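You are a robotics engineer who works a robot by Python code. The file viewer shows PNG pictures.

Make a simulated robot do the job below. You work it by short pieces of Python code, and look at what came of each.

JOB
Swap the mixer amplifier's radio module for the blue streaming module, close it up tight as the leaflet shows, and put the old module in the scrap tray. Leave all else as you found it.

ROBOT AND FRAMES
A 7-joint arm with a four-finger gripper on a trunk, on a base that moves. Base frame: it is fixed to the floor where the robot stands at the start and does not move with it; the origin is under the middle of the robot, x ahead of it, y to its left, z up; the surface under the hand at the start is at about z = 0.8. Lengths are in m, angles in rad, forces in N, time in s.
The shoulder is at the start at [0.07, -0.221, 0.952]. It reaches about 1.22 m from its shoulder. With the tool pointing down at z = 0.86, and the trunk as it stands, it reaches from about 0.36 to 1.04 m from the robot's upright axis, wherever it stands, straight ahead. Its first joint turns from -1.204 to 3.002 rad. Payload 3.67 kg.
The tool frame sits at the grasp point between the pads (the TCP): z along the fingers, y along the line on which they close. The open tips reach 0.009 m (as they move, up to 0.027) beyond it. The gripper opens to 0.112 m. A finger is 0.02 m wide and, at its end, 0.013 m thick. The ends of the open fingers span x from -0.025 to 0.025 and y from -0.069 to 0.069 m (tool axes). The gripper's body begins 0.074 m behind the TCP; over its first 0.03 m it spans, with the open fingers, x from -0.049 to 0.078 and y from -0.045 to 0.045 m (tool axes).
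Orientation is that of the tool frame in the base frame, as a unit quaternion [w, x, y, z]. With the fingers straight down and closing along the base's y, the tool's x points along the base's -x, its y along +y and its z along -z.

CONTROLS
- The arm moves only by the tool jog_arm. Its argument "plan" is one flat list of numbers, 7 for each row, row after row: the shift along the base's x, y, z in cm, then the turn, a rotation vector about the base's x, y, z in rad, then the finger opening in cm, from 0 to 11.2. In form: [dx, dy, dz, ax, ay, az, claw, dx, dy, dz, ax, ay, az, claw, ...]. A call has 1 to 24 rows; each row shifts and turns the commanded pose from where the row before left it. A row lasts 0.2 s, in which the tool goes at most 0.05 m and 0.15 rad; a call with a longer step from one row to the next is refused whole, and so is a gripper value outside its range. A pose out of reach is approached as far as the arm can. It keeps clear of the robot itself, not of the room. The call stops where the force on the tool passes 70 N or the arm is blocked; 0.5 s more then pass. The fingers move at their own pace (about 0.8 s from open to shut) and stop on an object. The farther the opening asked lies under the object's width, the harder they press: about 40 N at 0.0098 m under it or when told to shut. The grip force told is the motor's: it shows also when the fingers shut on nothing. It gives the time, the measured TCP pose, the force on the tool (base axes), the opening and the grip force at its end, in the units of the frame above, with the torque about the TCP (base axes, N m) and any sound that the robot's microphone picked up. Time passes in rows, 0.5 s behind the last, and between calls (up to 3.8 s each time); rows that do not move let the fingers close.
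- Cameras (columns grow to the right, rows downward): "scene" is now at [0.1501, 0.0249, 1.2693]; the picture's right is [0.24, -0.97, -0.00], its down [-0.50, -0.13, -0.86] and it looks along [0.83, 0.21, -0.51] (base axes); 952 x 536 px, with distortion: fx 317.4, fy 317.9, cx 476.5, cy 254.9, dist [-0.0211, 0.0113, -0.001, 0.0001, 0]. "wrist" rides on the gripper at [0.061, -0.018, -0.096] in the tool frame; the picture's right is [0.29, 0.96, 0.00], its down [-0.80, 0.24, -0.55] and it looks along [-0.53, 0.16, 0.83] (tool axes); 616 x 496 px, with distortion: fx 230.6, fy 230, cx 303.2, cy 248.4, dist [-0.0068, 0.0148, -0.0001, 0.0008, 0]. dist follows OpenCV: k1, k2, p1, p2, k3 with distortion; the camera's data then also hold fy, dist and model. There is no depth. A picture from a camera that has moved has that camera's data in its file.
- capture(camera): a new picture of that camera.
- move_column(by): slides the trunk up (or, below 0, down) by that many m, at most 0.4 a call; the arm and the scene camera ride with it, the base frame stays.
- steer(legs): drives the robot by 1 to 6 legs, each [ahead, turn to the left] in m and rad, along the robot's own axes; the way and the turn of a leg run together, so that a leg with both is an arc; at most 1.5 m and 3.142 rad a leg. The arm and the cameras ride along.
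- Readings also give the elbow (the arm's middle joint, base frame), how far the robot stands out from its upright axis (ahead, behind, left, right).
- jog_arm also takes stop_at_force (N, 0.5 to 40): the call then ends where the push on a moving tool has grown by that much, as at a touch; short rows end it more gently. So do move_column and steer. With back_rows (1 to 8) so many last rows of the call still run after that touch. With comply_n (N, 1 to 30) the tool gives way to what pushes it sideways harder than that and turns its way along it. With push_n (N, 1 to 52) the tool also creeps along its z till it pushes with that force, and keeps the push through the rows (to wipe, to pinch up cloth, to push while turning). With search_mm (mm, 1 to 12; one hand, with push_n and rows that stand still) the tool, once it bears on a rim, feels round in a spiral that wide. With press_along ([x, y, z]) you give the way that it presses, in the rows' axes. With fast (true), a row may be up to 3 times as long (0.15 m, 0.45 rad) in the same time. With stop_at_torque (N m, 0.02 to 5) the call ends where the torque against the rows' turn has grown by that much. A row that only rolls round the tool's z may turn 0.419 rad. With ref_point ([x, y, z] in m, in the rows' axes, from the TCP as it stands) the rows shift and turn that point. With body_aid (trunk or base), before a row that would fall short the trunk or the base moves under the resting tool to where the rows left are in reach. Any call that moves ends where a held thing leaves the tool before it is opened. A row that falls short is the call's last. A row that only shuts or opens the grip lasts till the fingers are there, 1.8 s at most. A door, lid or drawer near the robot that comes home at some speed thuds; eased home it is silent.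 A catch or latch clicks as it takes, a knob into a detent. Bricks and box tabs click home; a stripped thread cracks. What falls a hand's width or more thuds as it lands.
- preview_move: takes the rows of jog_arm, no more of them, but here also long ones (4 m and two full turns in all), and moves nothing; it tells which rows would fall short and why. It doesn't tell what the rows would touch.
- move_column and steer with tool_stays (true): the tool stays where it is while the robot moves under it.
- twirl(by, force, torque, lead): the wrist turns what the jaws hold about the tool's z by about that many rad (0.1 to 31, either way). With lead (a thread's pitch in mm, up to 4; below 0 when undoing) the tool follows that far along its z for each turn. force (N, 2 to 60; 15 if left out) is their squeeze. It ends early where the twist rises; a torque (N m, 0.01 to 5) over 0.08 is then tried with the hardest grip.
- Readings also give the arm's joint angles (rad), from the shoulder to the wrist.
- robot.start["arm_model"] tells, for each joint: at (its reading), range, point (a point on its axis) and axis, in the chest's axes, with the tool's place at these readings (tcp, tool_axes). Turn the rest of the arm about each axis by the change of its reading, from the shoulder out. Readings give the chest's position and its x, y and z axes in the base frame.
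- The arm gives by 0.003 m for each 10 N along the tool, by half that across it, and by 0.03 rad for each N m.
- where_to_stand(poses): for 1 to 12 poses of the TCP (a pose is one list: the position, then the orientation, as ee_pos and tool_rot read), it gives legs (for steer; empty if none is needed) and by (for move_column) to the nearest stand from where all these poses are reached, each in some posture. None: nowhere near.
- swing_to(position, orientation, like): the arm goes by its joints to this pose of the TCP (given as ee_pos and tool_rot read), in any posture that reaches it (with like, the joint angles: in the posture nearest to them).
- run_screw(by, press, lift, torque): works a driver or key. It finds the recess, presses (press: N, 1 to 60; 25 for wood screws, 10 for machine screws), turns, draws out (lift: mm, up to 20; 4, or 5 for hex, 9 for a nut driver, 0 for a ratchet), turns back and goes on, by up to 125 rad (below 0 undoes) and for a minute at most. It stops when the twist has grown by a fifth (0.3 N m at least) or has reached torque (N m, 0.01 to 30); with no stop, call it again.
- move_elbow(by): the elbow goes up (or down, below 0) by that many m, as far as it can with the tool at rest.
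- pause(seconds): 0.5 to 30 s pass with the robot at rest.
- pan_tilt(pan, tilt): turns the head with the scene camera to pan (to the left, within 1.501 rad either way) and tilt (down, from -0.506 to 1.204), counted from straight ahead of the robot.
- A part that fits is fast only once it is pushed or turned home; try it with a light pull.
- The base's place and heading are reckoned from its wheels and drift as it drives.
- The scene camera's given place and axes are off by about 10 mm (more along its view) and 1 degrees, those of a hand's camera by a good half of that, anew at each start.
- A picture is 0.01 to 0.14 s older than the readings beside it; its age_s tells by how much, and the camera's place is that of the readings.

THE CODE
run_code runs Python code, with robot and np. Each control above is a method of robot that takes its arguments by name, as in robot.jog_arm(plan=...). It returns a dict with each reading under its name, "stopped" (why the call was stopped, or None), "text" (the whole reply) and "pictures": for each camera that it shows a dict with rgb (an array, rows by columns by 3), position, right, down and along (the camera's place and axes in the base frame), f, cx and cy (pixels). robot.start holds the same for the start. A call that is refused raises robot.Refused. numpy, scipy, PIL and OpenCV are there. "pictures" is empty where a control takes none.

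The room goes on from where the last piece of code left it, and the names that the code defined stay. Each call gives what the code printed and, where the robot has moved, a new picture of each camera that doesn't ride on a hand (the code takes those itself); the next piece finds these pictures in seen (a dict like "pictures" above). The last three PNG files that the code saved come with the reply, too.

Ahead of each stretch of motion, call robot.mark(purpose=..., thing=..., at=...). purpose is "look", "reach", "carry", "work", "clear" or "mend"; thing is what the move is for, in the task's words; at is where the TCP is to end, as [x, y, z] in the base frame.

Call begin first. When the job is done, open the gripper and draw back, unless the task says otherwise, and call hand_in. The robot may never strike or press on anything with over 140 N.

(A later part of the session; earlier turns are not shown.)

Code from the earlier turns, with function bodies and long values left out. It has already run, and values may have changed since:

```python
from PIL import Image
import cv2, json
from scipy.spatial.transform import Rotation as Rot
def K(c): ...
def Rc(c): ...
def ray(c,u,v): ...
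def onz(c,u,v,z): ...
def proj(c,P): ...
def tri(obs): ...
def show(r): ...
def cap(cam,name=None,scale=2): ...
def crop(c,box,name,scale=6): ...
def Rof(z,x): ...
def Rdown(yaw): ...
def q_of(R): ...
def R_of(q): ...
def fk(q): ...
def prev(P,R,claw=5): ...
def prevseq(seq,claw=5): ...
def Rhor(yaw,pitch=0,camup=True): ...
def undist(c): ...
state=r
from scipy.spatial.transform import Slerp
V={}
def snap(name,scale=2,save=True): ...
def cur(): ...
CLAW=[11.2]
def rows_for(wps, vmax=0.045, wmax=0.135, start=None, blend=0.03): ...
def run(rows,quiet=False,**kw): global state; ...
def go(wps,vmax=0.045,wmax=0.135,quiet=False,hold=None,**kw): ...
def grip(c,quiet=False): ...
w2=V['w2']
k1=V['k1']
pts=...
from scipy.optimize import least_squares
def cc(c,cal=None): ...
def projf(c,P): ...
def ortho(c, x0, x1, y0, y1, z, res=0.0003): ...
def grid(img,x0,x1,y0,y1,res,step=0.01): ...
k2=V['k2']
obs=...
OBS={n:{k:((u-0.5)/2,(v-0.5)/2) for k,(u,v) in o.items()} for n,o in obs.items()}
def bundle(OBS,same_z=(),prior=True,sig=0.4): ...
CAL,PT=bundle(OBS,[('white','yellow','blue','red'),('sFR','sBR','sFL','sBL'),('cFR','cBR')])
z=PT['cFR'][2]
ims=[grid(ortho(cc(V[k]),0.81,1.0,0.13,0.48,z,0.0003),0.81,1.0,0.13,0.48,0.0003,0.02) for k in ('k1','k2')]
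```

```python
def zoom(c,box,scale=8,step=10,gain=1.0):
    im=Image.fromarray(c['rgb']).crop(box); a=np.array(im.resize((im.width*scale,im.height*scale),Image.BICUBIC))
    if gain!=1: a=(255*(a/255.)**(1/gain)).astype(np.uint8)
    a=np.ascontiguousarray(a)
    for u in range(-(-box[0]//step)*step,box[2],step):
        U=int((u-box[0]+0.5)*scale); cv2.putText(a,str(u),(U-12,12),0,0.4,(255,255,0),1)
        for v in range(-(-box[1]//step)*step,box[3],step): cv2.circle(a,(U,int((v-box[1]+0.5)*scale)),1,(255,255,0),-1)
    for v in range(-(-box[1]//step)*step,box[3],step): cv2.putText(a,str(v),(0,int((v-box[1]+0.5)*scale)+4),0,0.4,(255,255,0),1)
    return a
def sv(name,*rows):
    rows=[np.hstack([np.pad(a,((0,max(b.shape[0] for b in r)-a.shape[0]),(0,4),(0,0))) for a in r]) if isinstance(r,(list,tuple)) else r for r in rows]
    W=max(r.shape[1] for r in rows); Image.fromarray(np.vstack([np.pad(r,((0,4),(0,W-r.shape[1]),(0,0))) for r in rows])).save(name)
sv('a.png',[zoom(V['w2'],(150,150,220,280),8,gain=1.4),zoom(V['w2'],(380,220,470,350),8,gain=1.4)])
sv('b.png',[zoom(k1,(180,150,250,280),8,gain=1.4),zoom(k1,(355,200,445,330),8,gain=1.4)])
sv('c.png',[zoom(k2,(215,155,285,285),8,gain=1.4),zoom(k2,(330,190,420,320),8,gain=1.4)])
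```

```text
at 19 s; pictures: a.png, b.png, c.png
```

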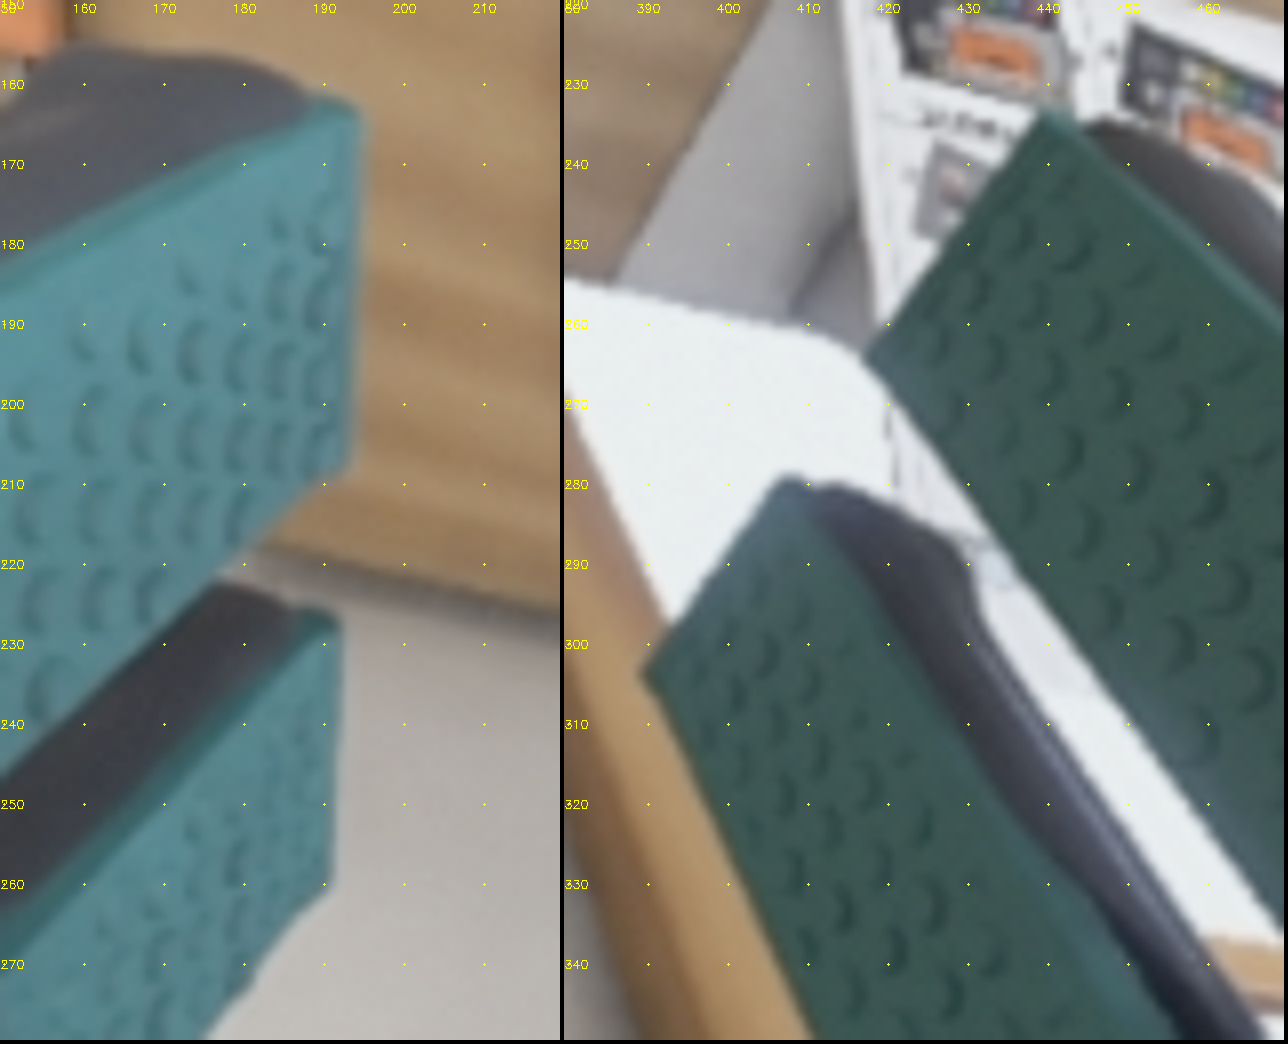

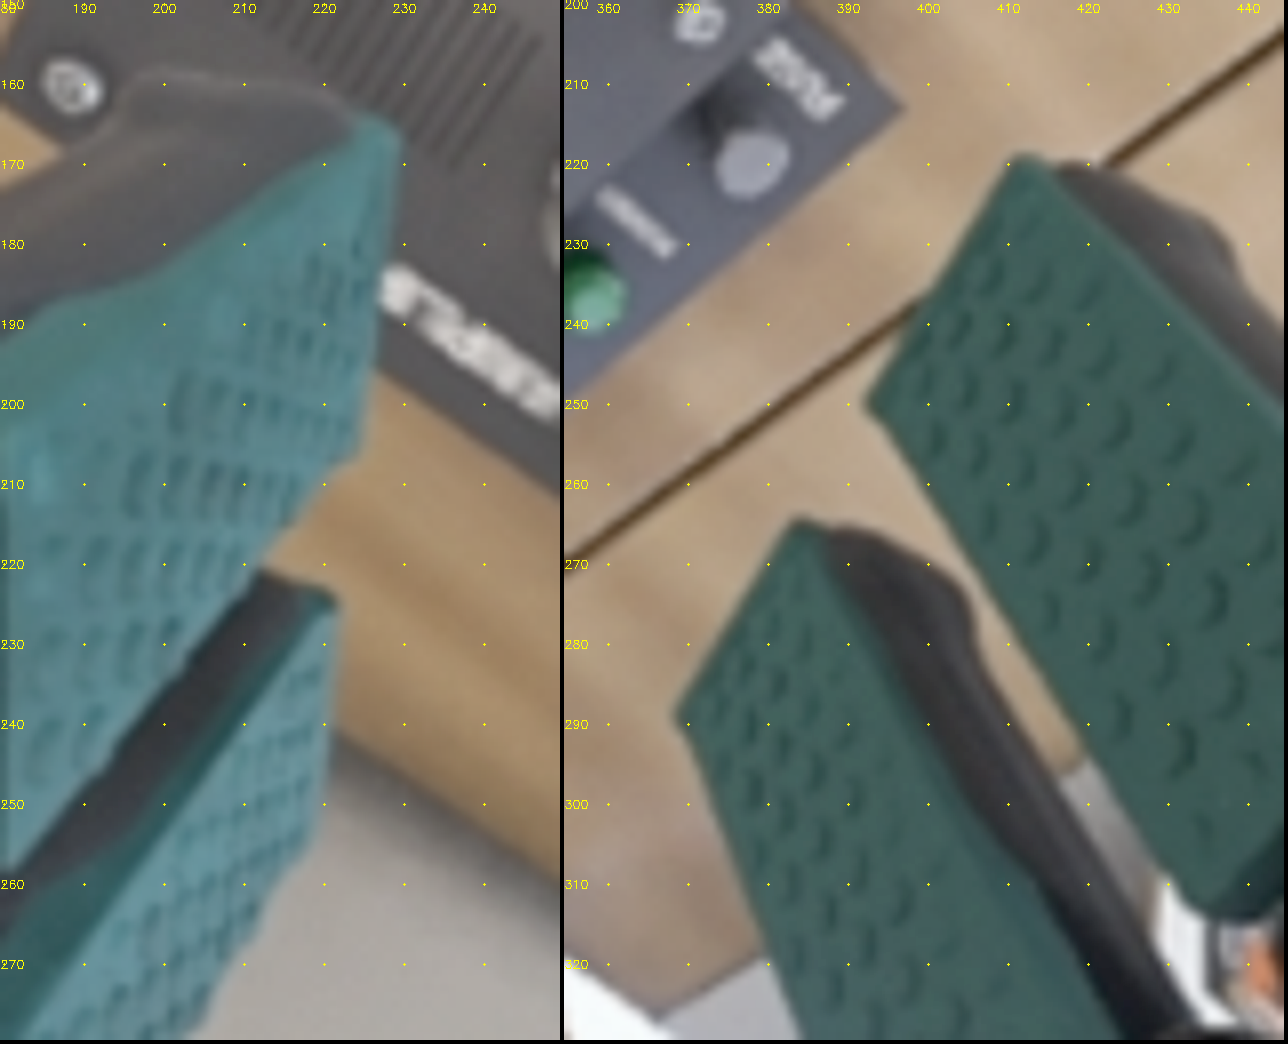

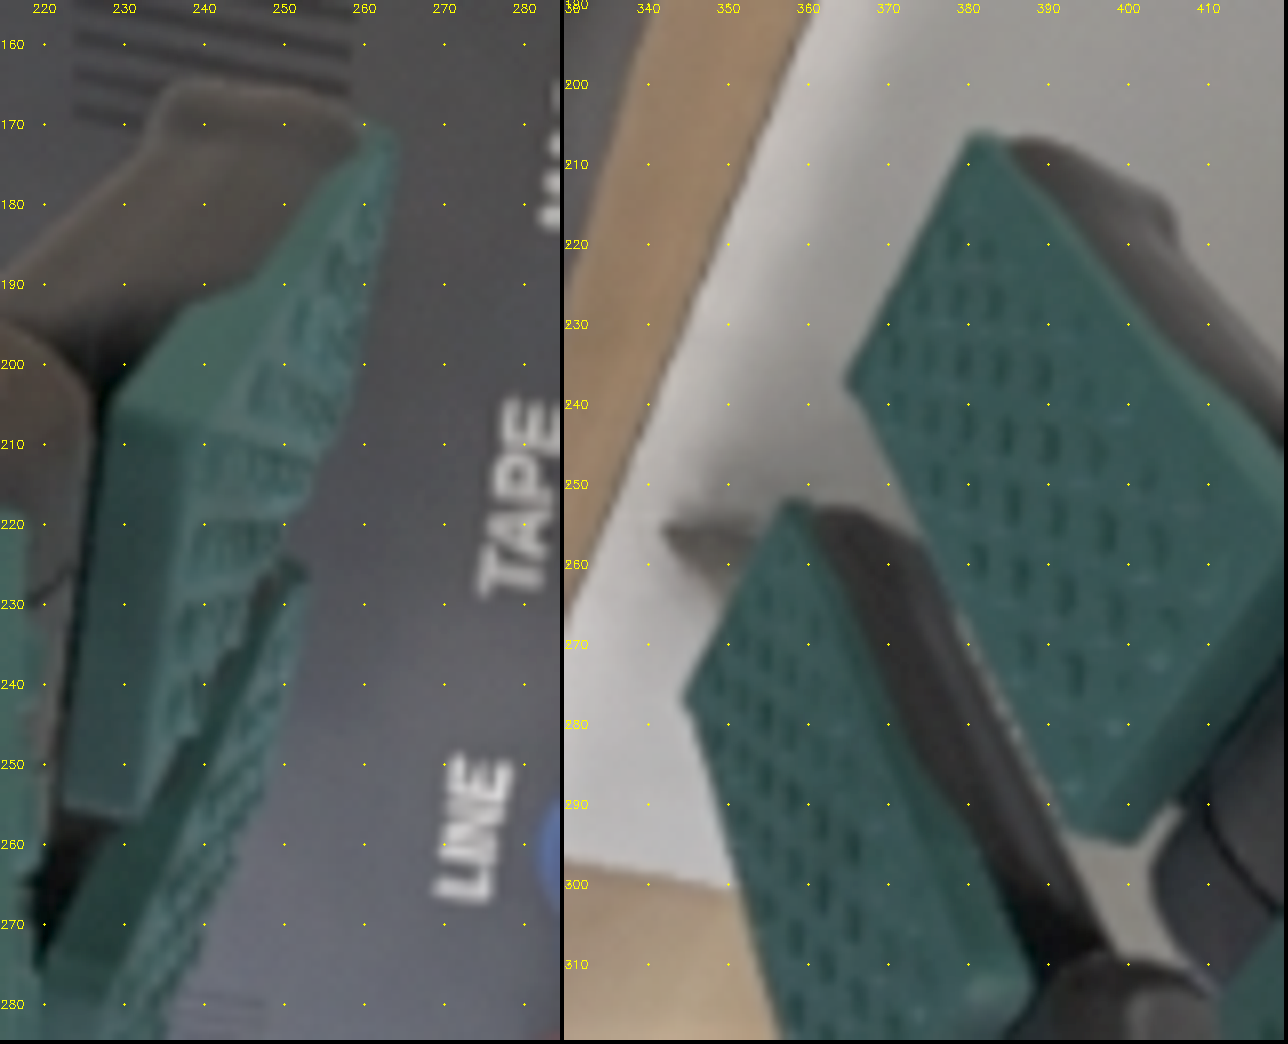

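```python
def mount():
    Rs=[];ts=[]
    for c in V.values():
        q=np.array(c['q'],float);Rt=R_of(q/np.linalg.norm(q));Rs.append(Rt.T@Rc(c));ts.append(Rt.T@(np.array(c['position'])-c['p']))
    return Rot.from_matrix(np.array(Rs)).mean().as_matrix(),np.mean(ts,0)
MR,Mt=mount();print(MR,Mt)
def toolcam(cal=None):
    c=dict(V['w2']);c['position']=Mt;c['right'],c['down'],c['along']=MR.T;return cc(c,cal)
FING={0.1119:[(194.7,163.3),(193.7,208.2),(192.2,226.8),(191,261),(438.8,233.7),(417,263.7),(406,279.7),(389,303.8)],
0.0899:[(229.7,166),(224.3,206.8),(222,224.3),(218,256),(410.5,219.3),(392,249.7),(382.8,264.6),(368.2,289)],
0.0604:[(264.3,172),(256.7,209.5),(253.3,226.3),(247.3,256),(380,206.3),(364.4,237),(356.8,252.2),(344.2,277)]}
def bundle(OBS,same_z=(),sig=0.4,verbose=True,fix={}):
    names=list(OBS);P0=np.array([tri([(cc(V[k]),*uv) for k,uv in OBS[n].items()])[0] for n in names]);nf=len(FING)
    def res(x):
        cams={k:cc(V[k],x[:6]) for k in {k for o in OBS.values() for k in o}};a,b,dl=x[6:9];zs=x[9:9+nf];P=x[9+nf:].reshape(-1,3);out=[]
        for i,n in enumerate(names):
            for k,uv in OBS[n].items(): out+=list((projf(cams[k],P[i])-uv)/sig)
        for g in same_z:
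            z=np.array([P[names.index(n),2] for n in g]); out+=list((z-z.mean())/0.0003)
        tc=toolcam(x[:6])
        for (o,uv),z in zip(FING.items(),zs):
            F=np.array([[xx,s*(o/2+dl),z] for s in(-1,1) for xx in(a,b,-b,-a)]); out+=list(((projf(tc,F)-np.array(uv))/0.6).ravel())
        out+=[(zs[0]-0.009)/0.001]
        out+=list(x[:3]/0.01)+list(x[3:6]/0.005)
        return np.array(out)
    s=least_squares(res,np.r_[CAL,0.024,0.005,0,[0.015]*nf,P0.ravel()],loss='soft_l1',x_scale=0.001)
    cov=np.linalg.inv(s.jac.T@s.jac)
    if verbose: print('rms px',np.sqrt(np.mean(s.fun**2))*sig,'cal',s.x[:6],'sd',np.sqrt(np.diag(cov))[:6],'fing',s.x[6:9+nf])
    return s.x[:6],dict(zip(names,s.x[9+nf:].reshape(-1,3)))
CAL,PT=bundle(OBS,[('white','yellow','blue','red'),('sFR','sBR','sFL','sBL'),('cFR','cBR')])
for n,p in PT.items(): print(n,p)
sv('a.png',[zoom(k2,(290,100,370,250),7,gain=1.3),zoom(k2,(160,50,220,110),10,gain=1.3)])
```

```text
[[ 0.2883 -0.7972 -0.5304]
 [ 0.9575  0.2405  0.1589]
 [ 0.0008 -0.5537  0.8327]] [ 0.0608 -0.0183 -0.0961]
rms px 0.3324384987638559 cal [ 0.0034  0.0008  0.005  -0.0036 -0.0044  0.0091] sd [0.0011 0.0013 0.0016 0.0002 0.0006 0.0011] fing [0.0249 0.0052 0.0001 0.0088 0.018  0.0242]
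white [0.8566 0.2055 0.8844]
yellow [0.8524 0.2571 0.8845]
blue [0.8472 0.3087 0.8845]
red [0.8426 0.3597 0.8845]
sFR [0.8492 0.1617 0.8709]
sBR [0.9715 0.1729 0.8709]
sFL [0.8274 0.4031 0.8709]
sBL [0.9512 0.4152 0.8709]
cFR [0.8373 0.1477 0.8643]
cBR [0.9864 0.1613 0.8643]
ant [0.9334 0.4552 0.9748]
leafTL [0.7433 0.4083 1.0632]
blk [0.7024 0.5909 0.8093]
redb [0.6145 0.6249 0.8094]
grn [0.8843 0.4495 0.8524]
foot [0.7834 0.4091 0.8067]
at 19 s; pictures: a.png
```

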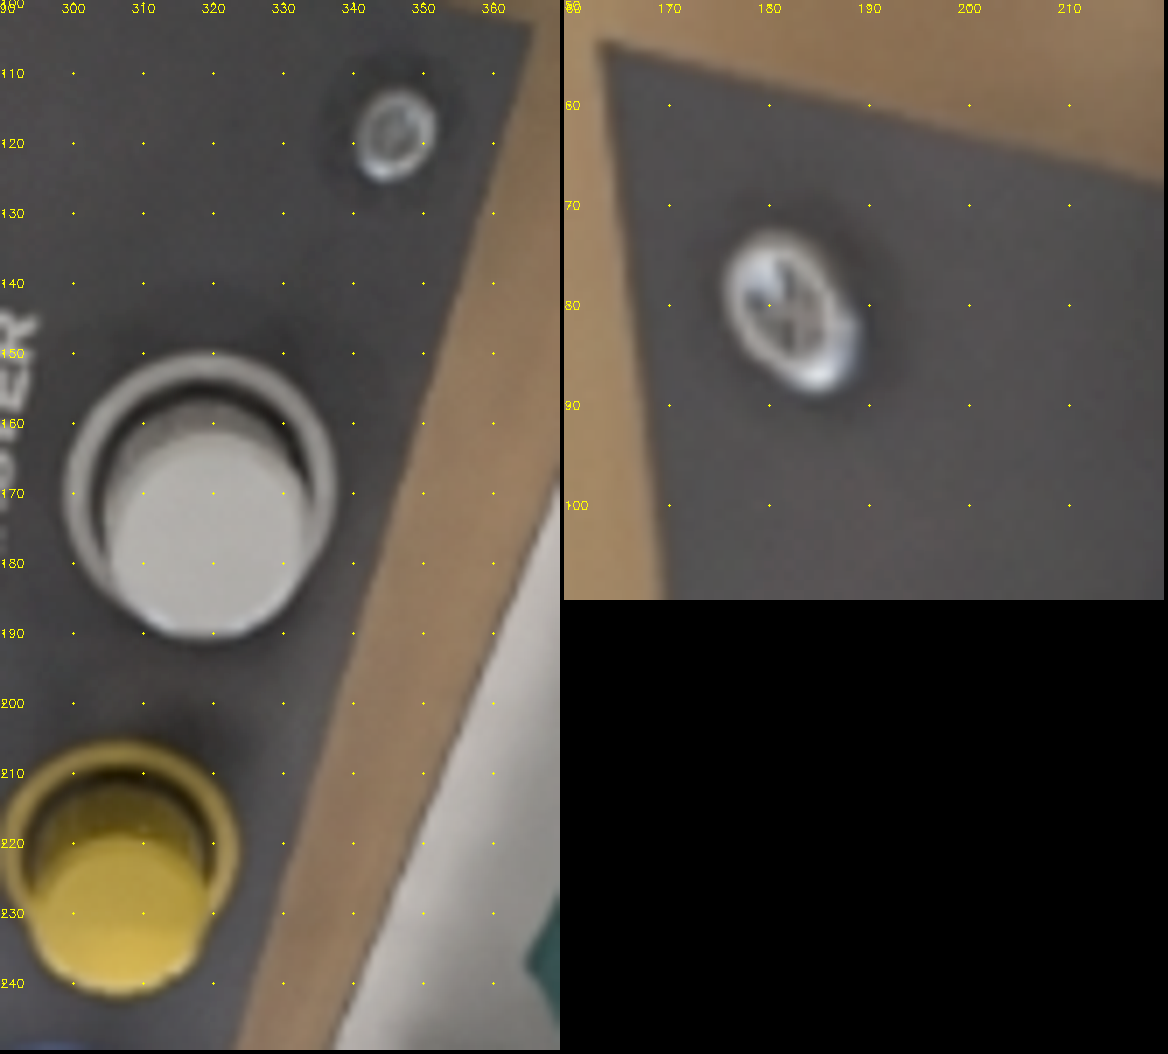

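```python
def gray(a): return cv2.cvtColor(a,cv2.COLOR_RGB2GRAY).astype(np.float32)
def ncc(a,b): a=a-a.mean();b=b-b.mean();return float((a*b).sum()/np.sqrt((a*a).sum()*(b*b).sum()))
def zscan(ka,kb,box,zs):
    sc=[ncc(cv2.GaussianBlur(gray(ortho(cc(V[ka]),*box,z)),(0,0),2),cv2.GaussianBlur(gray(ortho(cc(V[kb]),*box,z)),(0,0),2)) for z in zs]
    return round(float(zs[int(np.argmax(sc))]),4),round(max(sc),3)
for b in [(0.876,0.895,0.185,0.23),(0.872,0.89,0.24,0.28),(0.868,0.885,0.29,0.33),(0.862,0.88,0.345,0.385)]: print(zscan('k1','k2',b,np.arange(0.855,0.88,0.00025)))
ims=[grid(ortho(cc(V[k]),0.81,0.90,0.13,0.43,0.867,0.00025),0.81,0.90,0.13,0.43,0.00025,0.01) for k in ('k1','k2')]
sv('a.png',*ims)
sv('b.png',grid(ortho(cc(V['w2']),0.55,1.15,-0.45,0.55,0.805,0.001),0.55,1.15,-0.45,0.55,0.001,0.05))
```

```text
(0.869, 0.933)
(0.8692, 0.885)
(0.8695, 0.934)
(0.87, 0.958)
at 19 s; pictures: a.png, b.png
```

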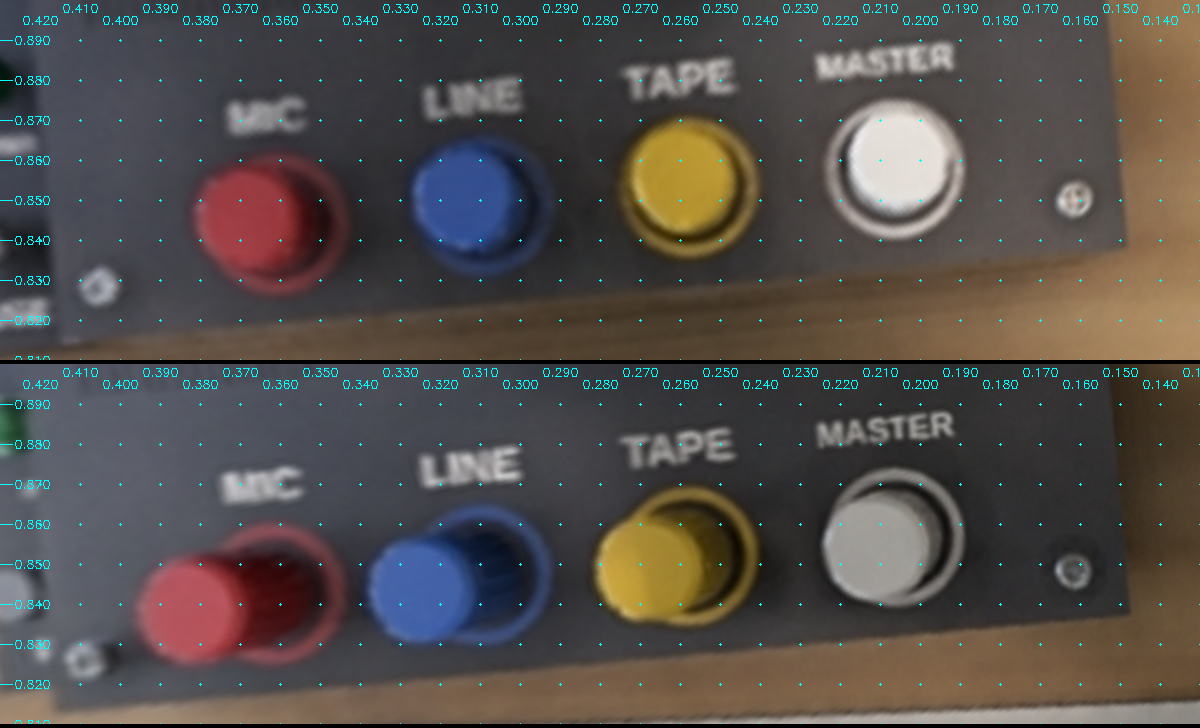

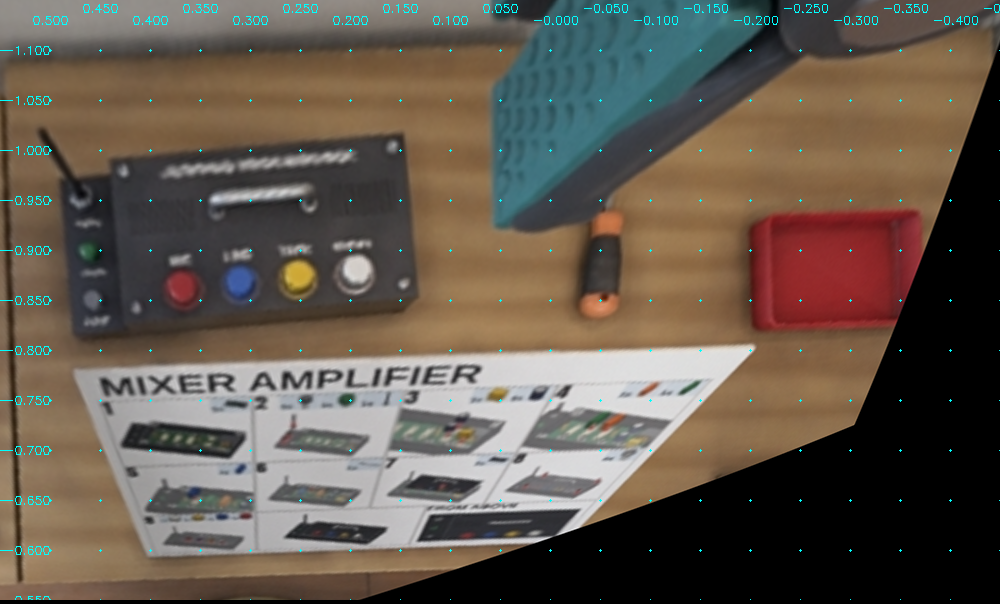

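```python
YA=0.09; RK=Rdown(np.pi/2+YA)
KN={'white':[0.856,0.2058],'yellow':[0.8517,0.2575],'blue':[0.847,0.3092],'red':[0.8423,0.3609]}
go([(KN['white']+[0.93],RK,4.2),(KN['white']+[0.8985],RK,4.2)],vmax=0.03)
c=snap('k3',save=False)
sv('a.png',zoom(c,(220,120,420,340),5,step=20,gain=1.2))
sv('b.png',grid(ortho(cc(c),0.82,0.89,0.15,0.30,0.886,0.00015),0.82,0.89,0.15,0.30,0.00015,0.005))
```

```text
{'stopped': None, 'clock': 20.4, 'ee_pos': [0.8568, 0.2066, 0.8978], 'tool_rot': [-0.003, 0.738, -0.674, -0.001], 'wrist_force': [0.8, -0.5, 0.1], 'torque': [0.02, 0.0, 0.01], 'opening': 0.0415, 'grasp_force': 0.0, 'joint angles': [2.047, 0.166, 0.429, 1.712, -0.911, -0.583, -0.766], 'elbow': [0.6544, -0.0016, 1.5074]}
  > joints allow a turn about the tool's z of: [3.84, -2.443]
  > trunk travel left (down, up): [-0.748, 0.092]
  > robot x, y, heading: [0.1104, 0.2868, 0.004]
at 20 s; pictures: scene, a.png, b.png
```

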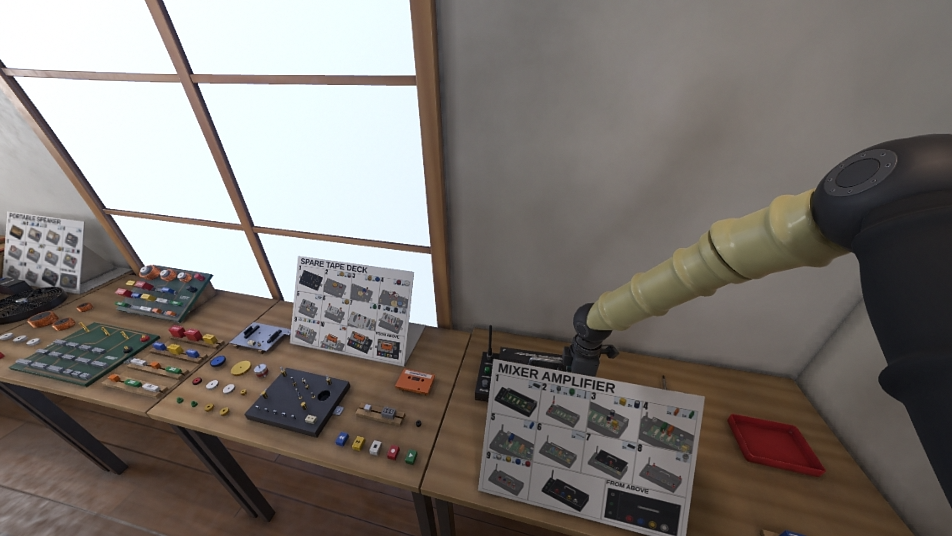

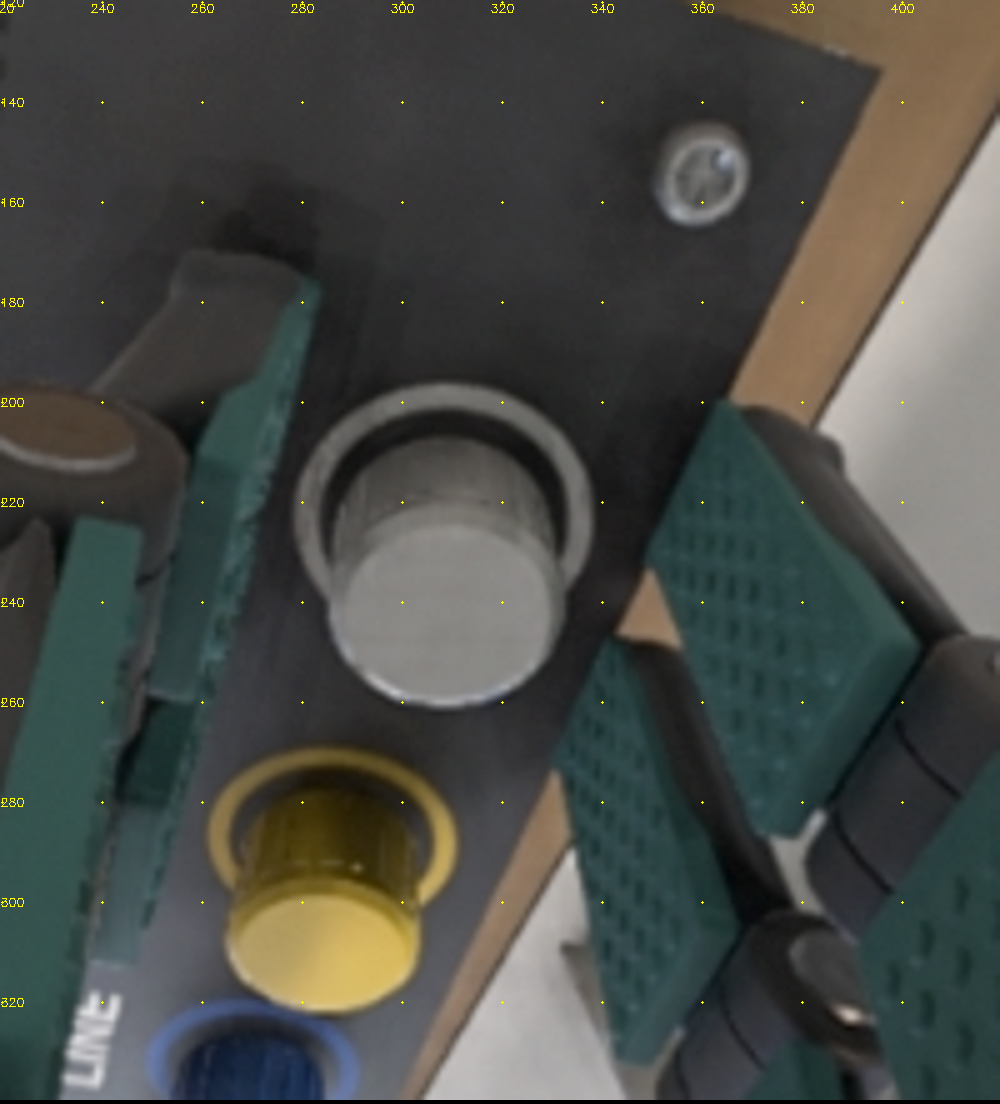

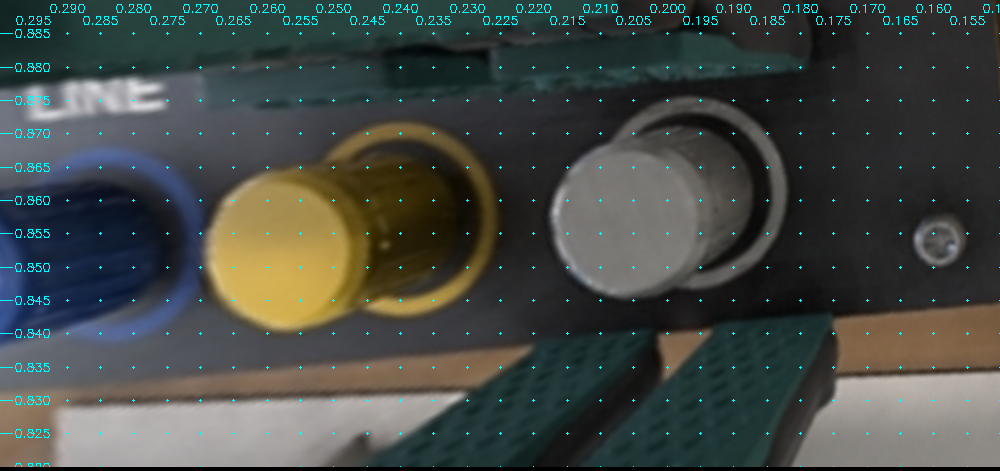

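```python
grip(1.2)
robot.mark(purpose='work',thing='white knob',at=[0.8568,0.2066,0.93])
G={'white':cur()}
r=run([[0,0,0.5,0,0,0,1.2]]*6,stop_at_force=35)
c=snap('k4',save=False)
sv('a.png',zoom(c,(200,100,440,360),4,step=20,gain=1.2))
```

```text
{'stopped': None, 'clock': 20.9, 'ee_pos': [0.8571, 0.206, 0.8992], 'tool_rot': [-0.003, 0.738, -0.674, -0.001], 'wrist_force': [0.8, 1.0, 1.6], 'torque': [-0.05, -0.05, -0.02], 'opening': 0.0219, 'grasp_force': 35.3, 'joint angles': [2.047, 0.166, 0.429, 1.712, -0.911, -0.583, -0.766], 'elbow': [0.6544, -0.0016, 1.5074]}
  > mean force: [1.12, 0.27, 0.23]
  > joints allow a turn about the tool's z of: [3.84, -2.443]
  > trunk travel left (down, up): [-0.748, 0.092]
  > robot x, y, heading: [0.1104, 0.2868, 0.004]
{'stopped': None, 'clock': 22.5, 'ee_pos': [0.8565, 0.2072, 0.9295], 'tool_rot': [-0.003, 0.738, -0.674, -0.001], 'wrist_force': [-1.4, 0.3, 0.1], 'torque': [0.0, -0.01, 0.0], 'opening': 0.0219, 'grasp_force': 35.7, 'joint angles': [2.091, 0.182, 0.445, 1.73, -0.89, -0.616, -0.782], 'elbow': [0.6481, -0.0083, 1.5256]}
  > joints allow a turn about the tool's z of: [3.665, -2.443]
  > trunk travel left (down, up): [-0.748, 0.092]
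  > robot x, y, heading: [0.1104, 0.2868, 0.004]
  > heard: pop
at 23 s; pictures: scene, a.png
```

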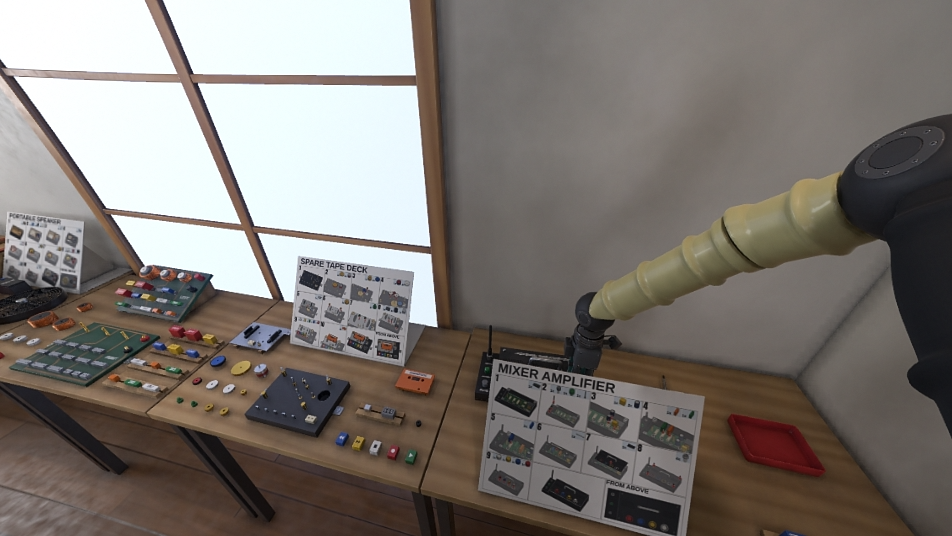

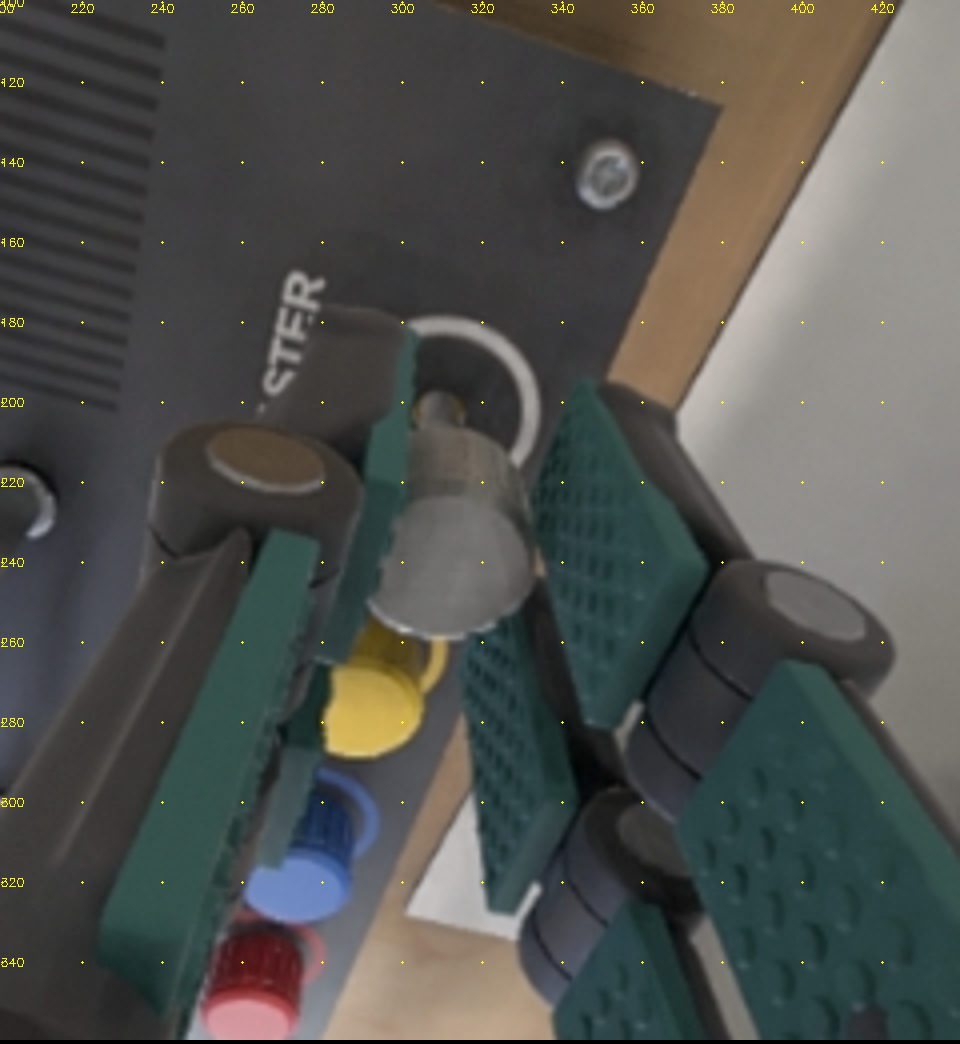

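```python
SP={'white':[0.895,-0.125],'yellow':[0.965,-0.119],'blue':[0.877,0.062],'red':[0.947,0.068]}
robot.mark(purpose='carry',thing='white knob',at=SP['white']+[0.829])
go([([0.865,0.12,0.935],RK,1.2),([0.89,-0.09,0.90],RK,1.2),(SP['white']+[0.87],RK,1.2),(SP['white']+[0.842],RK,1.2)],quiet=True)
snap('p1',save=False)
r=run([[0,0,-0.2,0,0,0,1.2]]*12,stop_at_force=3)
snap('p2')
```

```text
{'stopped': "stopped in row 7: the force on the tool changed by as much as was asked; the commanded pose now lies on the row's line, as far along as the tool got", 'clock': 26.9, 'ee_pos': [0.8945, -0.1265, 0.8297], 'tool_rot': [0.003, 0.739, -0.674, 0.0], 'wrist_force': [-0.4, -0.8, 1.5], 'torque': [0.01, -0.02, -0.01], 'opening': 0.0219, 'grasp_force': 35.3, 'joint angles': [1.932, 0.607, 0.332, 1.504, -0.972, -0.653, -1.257], 'elbow': [0.6053, -0.2153, 1.4233]}
  > joints allow a turn about the tool's z of: [5.76, -1.92]
  > trunk travel left (down, up): [-0.75, 0.09]
  > robot x, y, heading: [0.1104, 0.2868, 0.004]
  > stopped in row 7: the force on the tool changed by as much as was asked; the commanded pose now lies on the row's line, as far along as the tool got
at 27 s; pictures: scene, p2.png
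```

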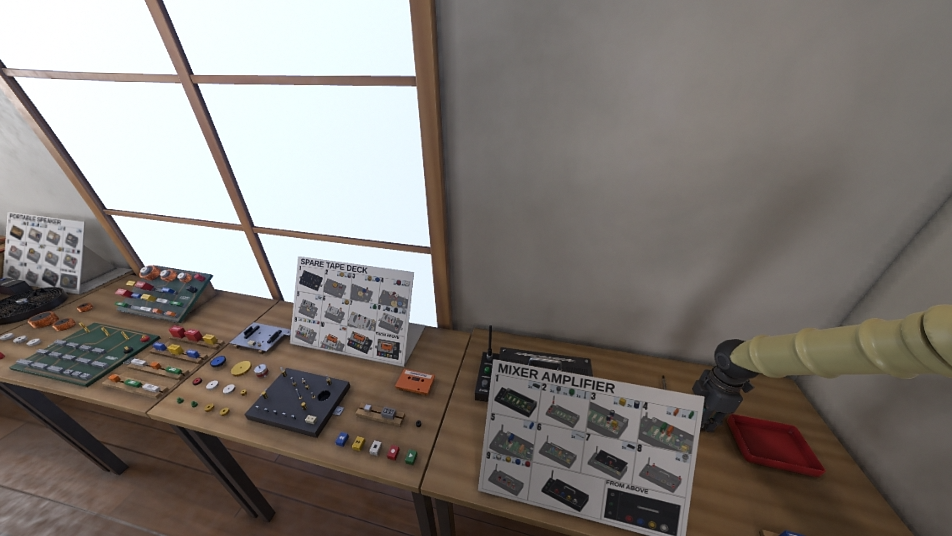

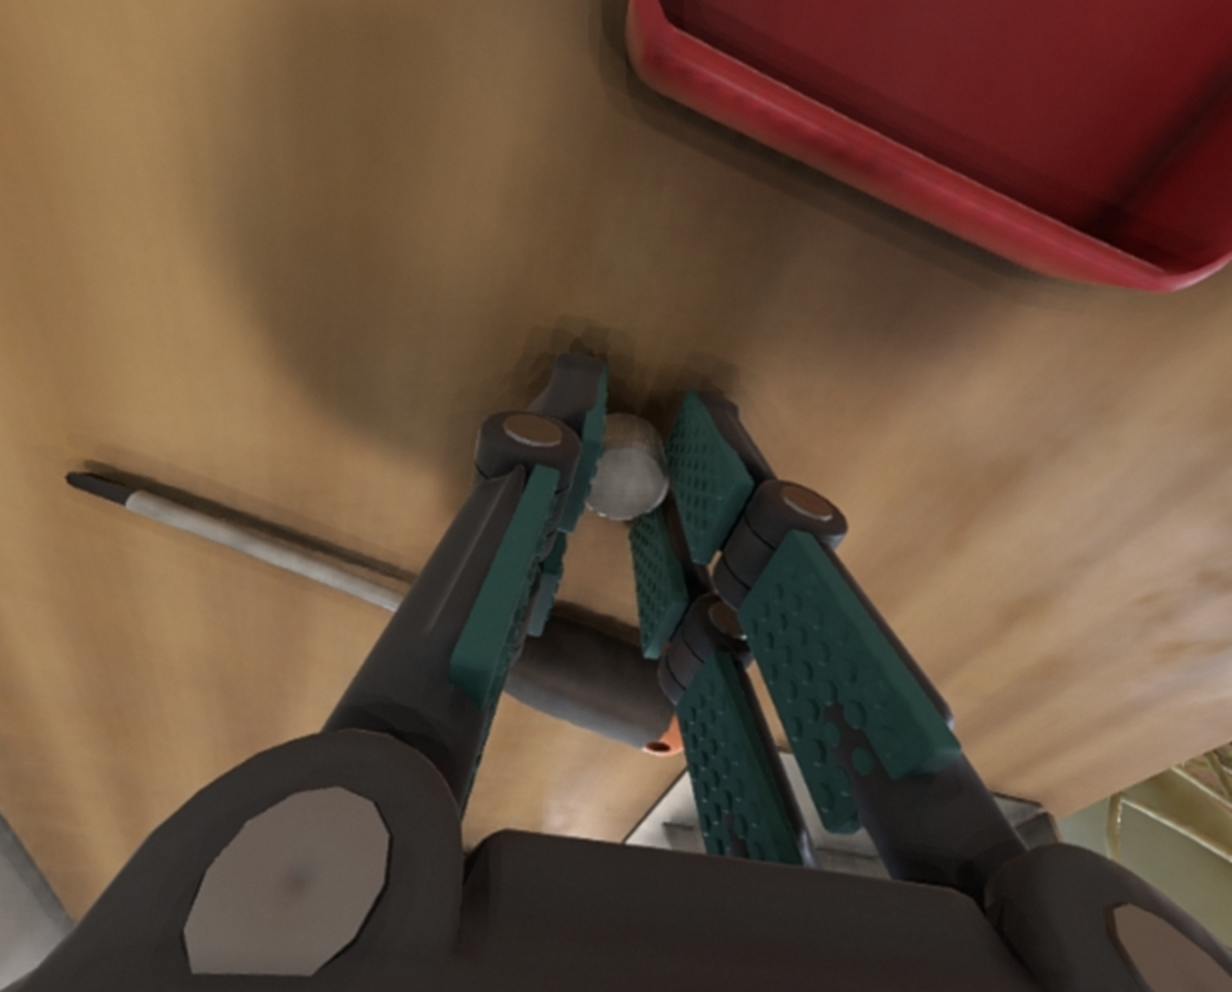

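```python
def meas(): 
    q=np.array(state['tool_rot'],float); return np.array(state['ee_pos'],float),R_of(q/np.linalg.norm(q))
CMD=list(meas())
def cur(): return CMD[0].copy(),CMD[1].copy()
def run(rows,quiet=False,**kw):
    global state
    for i in range(0,len(rows),24):
        ch=rows[i:i+24]
        r=robot.jog_arm(plan=[float(x) for row in ch for x in row],**kw); state=r
        P=[CMD[0]];R=[CMD[1]]
        for row in ch: P.append(P[-1]+np.array(row[:3])/100);R.append(Rot.from_rotvec(row[3:6]).as_matrix()@R[-1])
        pm,Rm=meas()
        if any(k in kw for k in('push_n','comply_n','search_mm','ref_point','back_rows')): CMD[:]=[pm,Rm]
        elif r['stopped']:
            best=None
            for j in range(len(ch)):
                d=P[j+1]-P[j];t=np.clip((pm-P[j])@d/max(d@d,1e-12),0,1);e=np.linalg.norm(P[j]+t*d-pm)
                if best is None or e<best[0]: best=(e,P[j]+t*d,Rot.from_rotvec(np.array(ch[j][3:6])*t).as_matrix()@R[j])
            CMD[:]=[best[1],best[2]] if best[0]<0.003 else [pm,Rm]
        else: CMD[:]=[P[-1],R[-1]]
        CLAW[0]=ch[-1][6]
        if r['stopped']: break
    if not quiet: show(r)
    elif r['stopped'] or 'heard' in r['text']: print('!!',r['stopped'],[l for l in r['text'].split('\n') if 'heard' in l])
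    return r
def show(r):
    print('pos',r['ee_pos'],'q',r['tool_rot'],'F',r['wrist_force'],'T',r['torque'],'open',r['opening'],'grip',r['grasp_force'],'J',r['joint angles'],'elb',r['elbow'],'t',r['clock'])
    for l in r['text'].split('\n'):
        if not any(l.startswith(k) for k in ('clock','ee_pos','tool_rot','wrist_force','torque:','opening','grasp_force','joint angles','elbow','stands out','chest','head pan','trunk travel','robot x','joints allow')): print('  >',l[:400])
PARK={'white':meas()}
robot.mark(purpose='clear',thing='white knob',at=SP['white']+[0.87])
grip(3.8,True)
p=cur()[0]
robot.mark(purpose='reach',thing='yellow knob',at=KN['yellow']+[0.8985])
go([(p+[0,0,0.035],RK,4.2),([0.885,-0.04,0.93],RK,4.2)],quiet=True)
snap('d1')
go([([0.86,0.17,0.945],RK,4.2),(KN['yellow']+[0.935],RK,4.2),(KN['yellow']+[0.92],RK,4.2)],quiet=True)
go([(KN['yellow']+[0.8985],RK,4.2)],vmax=0.012)
c=snap('k5',save=False)
sv('b.png',grid(ortho(cc(c),0.82,0.89,0.18,0.33,0.886,0.00015),0.82,0.89,0.18,0.33,0.00015,0.005),zoom(c,(240,100,440,280),5,step=20,gain=1.2))
```

```text
pos [0.8532, 0.2567, 0.9] q [-0.001, 0.739, -0.674, 0.001] F [0.2, 0.5, 0.0] T [0.01, 0.01, 0.01] open 0.0415 grip 0.1 J [2.04, 0.082, 0.454, 1.686, -0.88, -0.588, -0.719] elb [0.6615, 0.0442, 1.5074] t 33.6
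at 34 s; pictures: scene, d1.png, b.png
```

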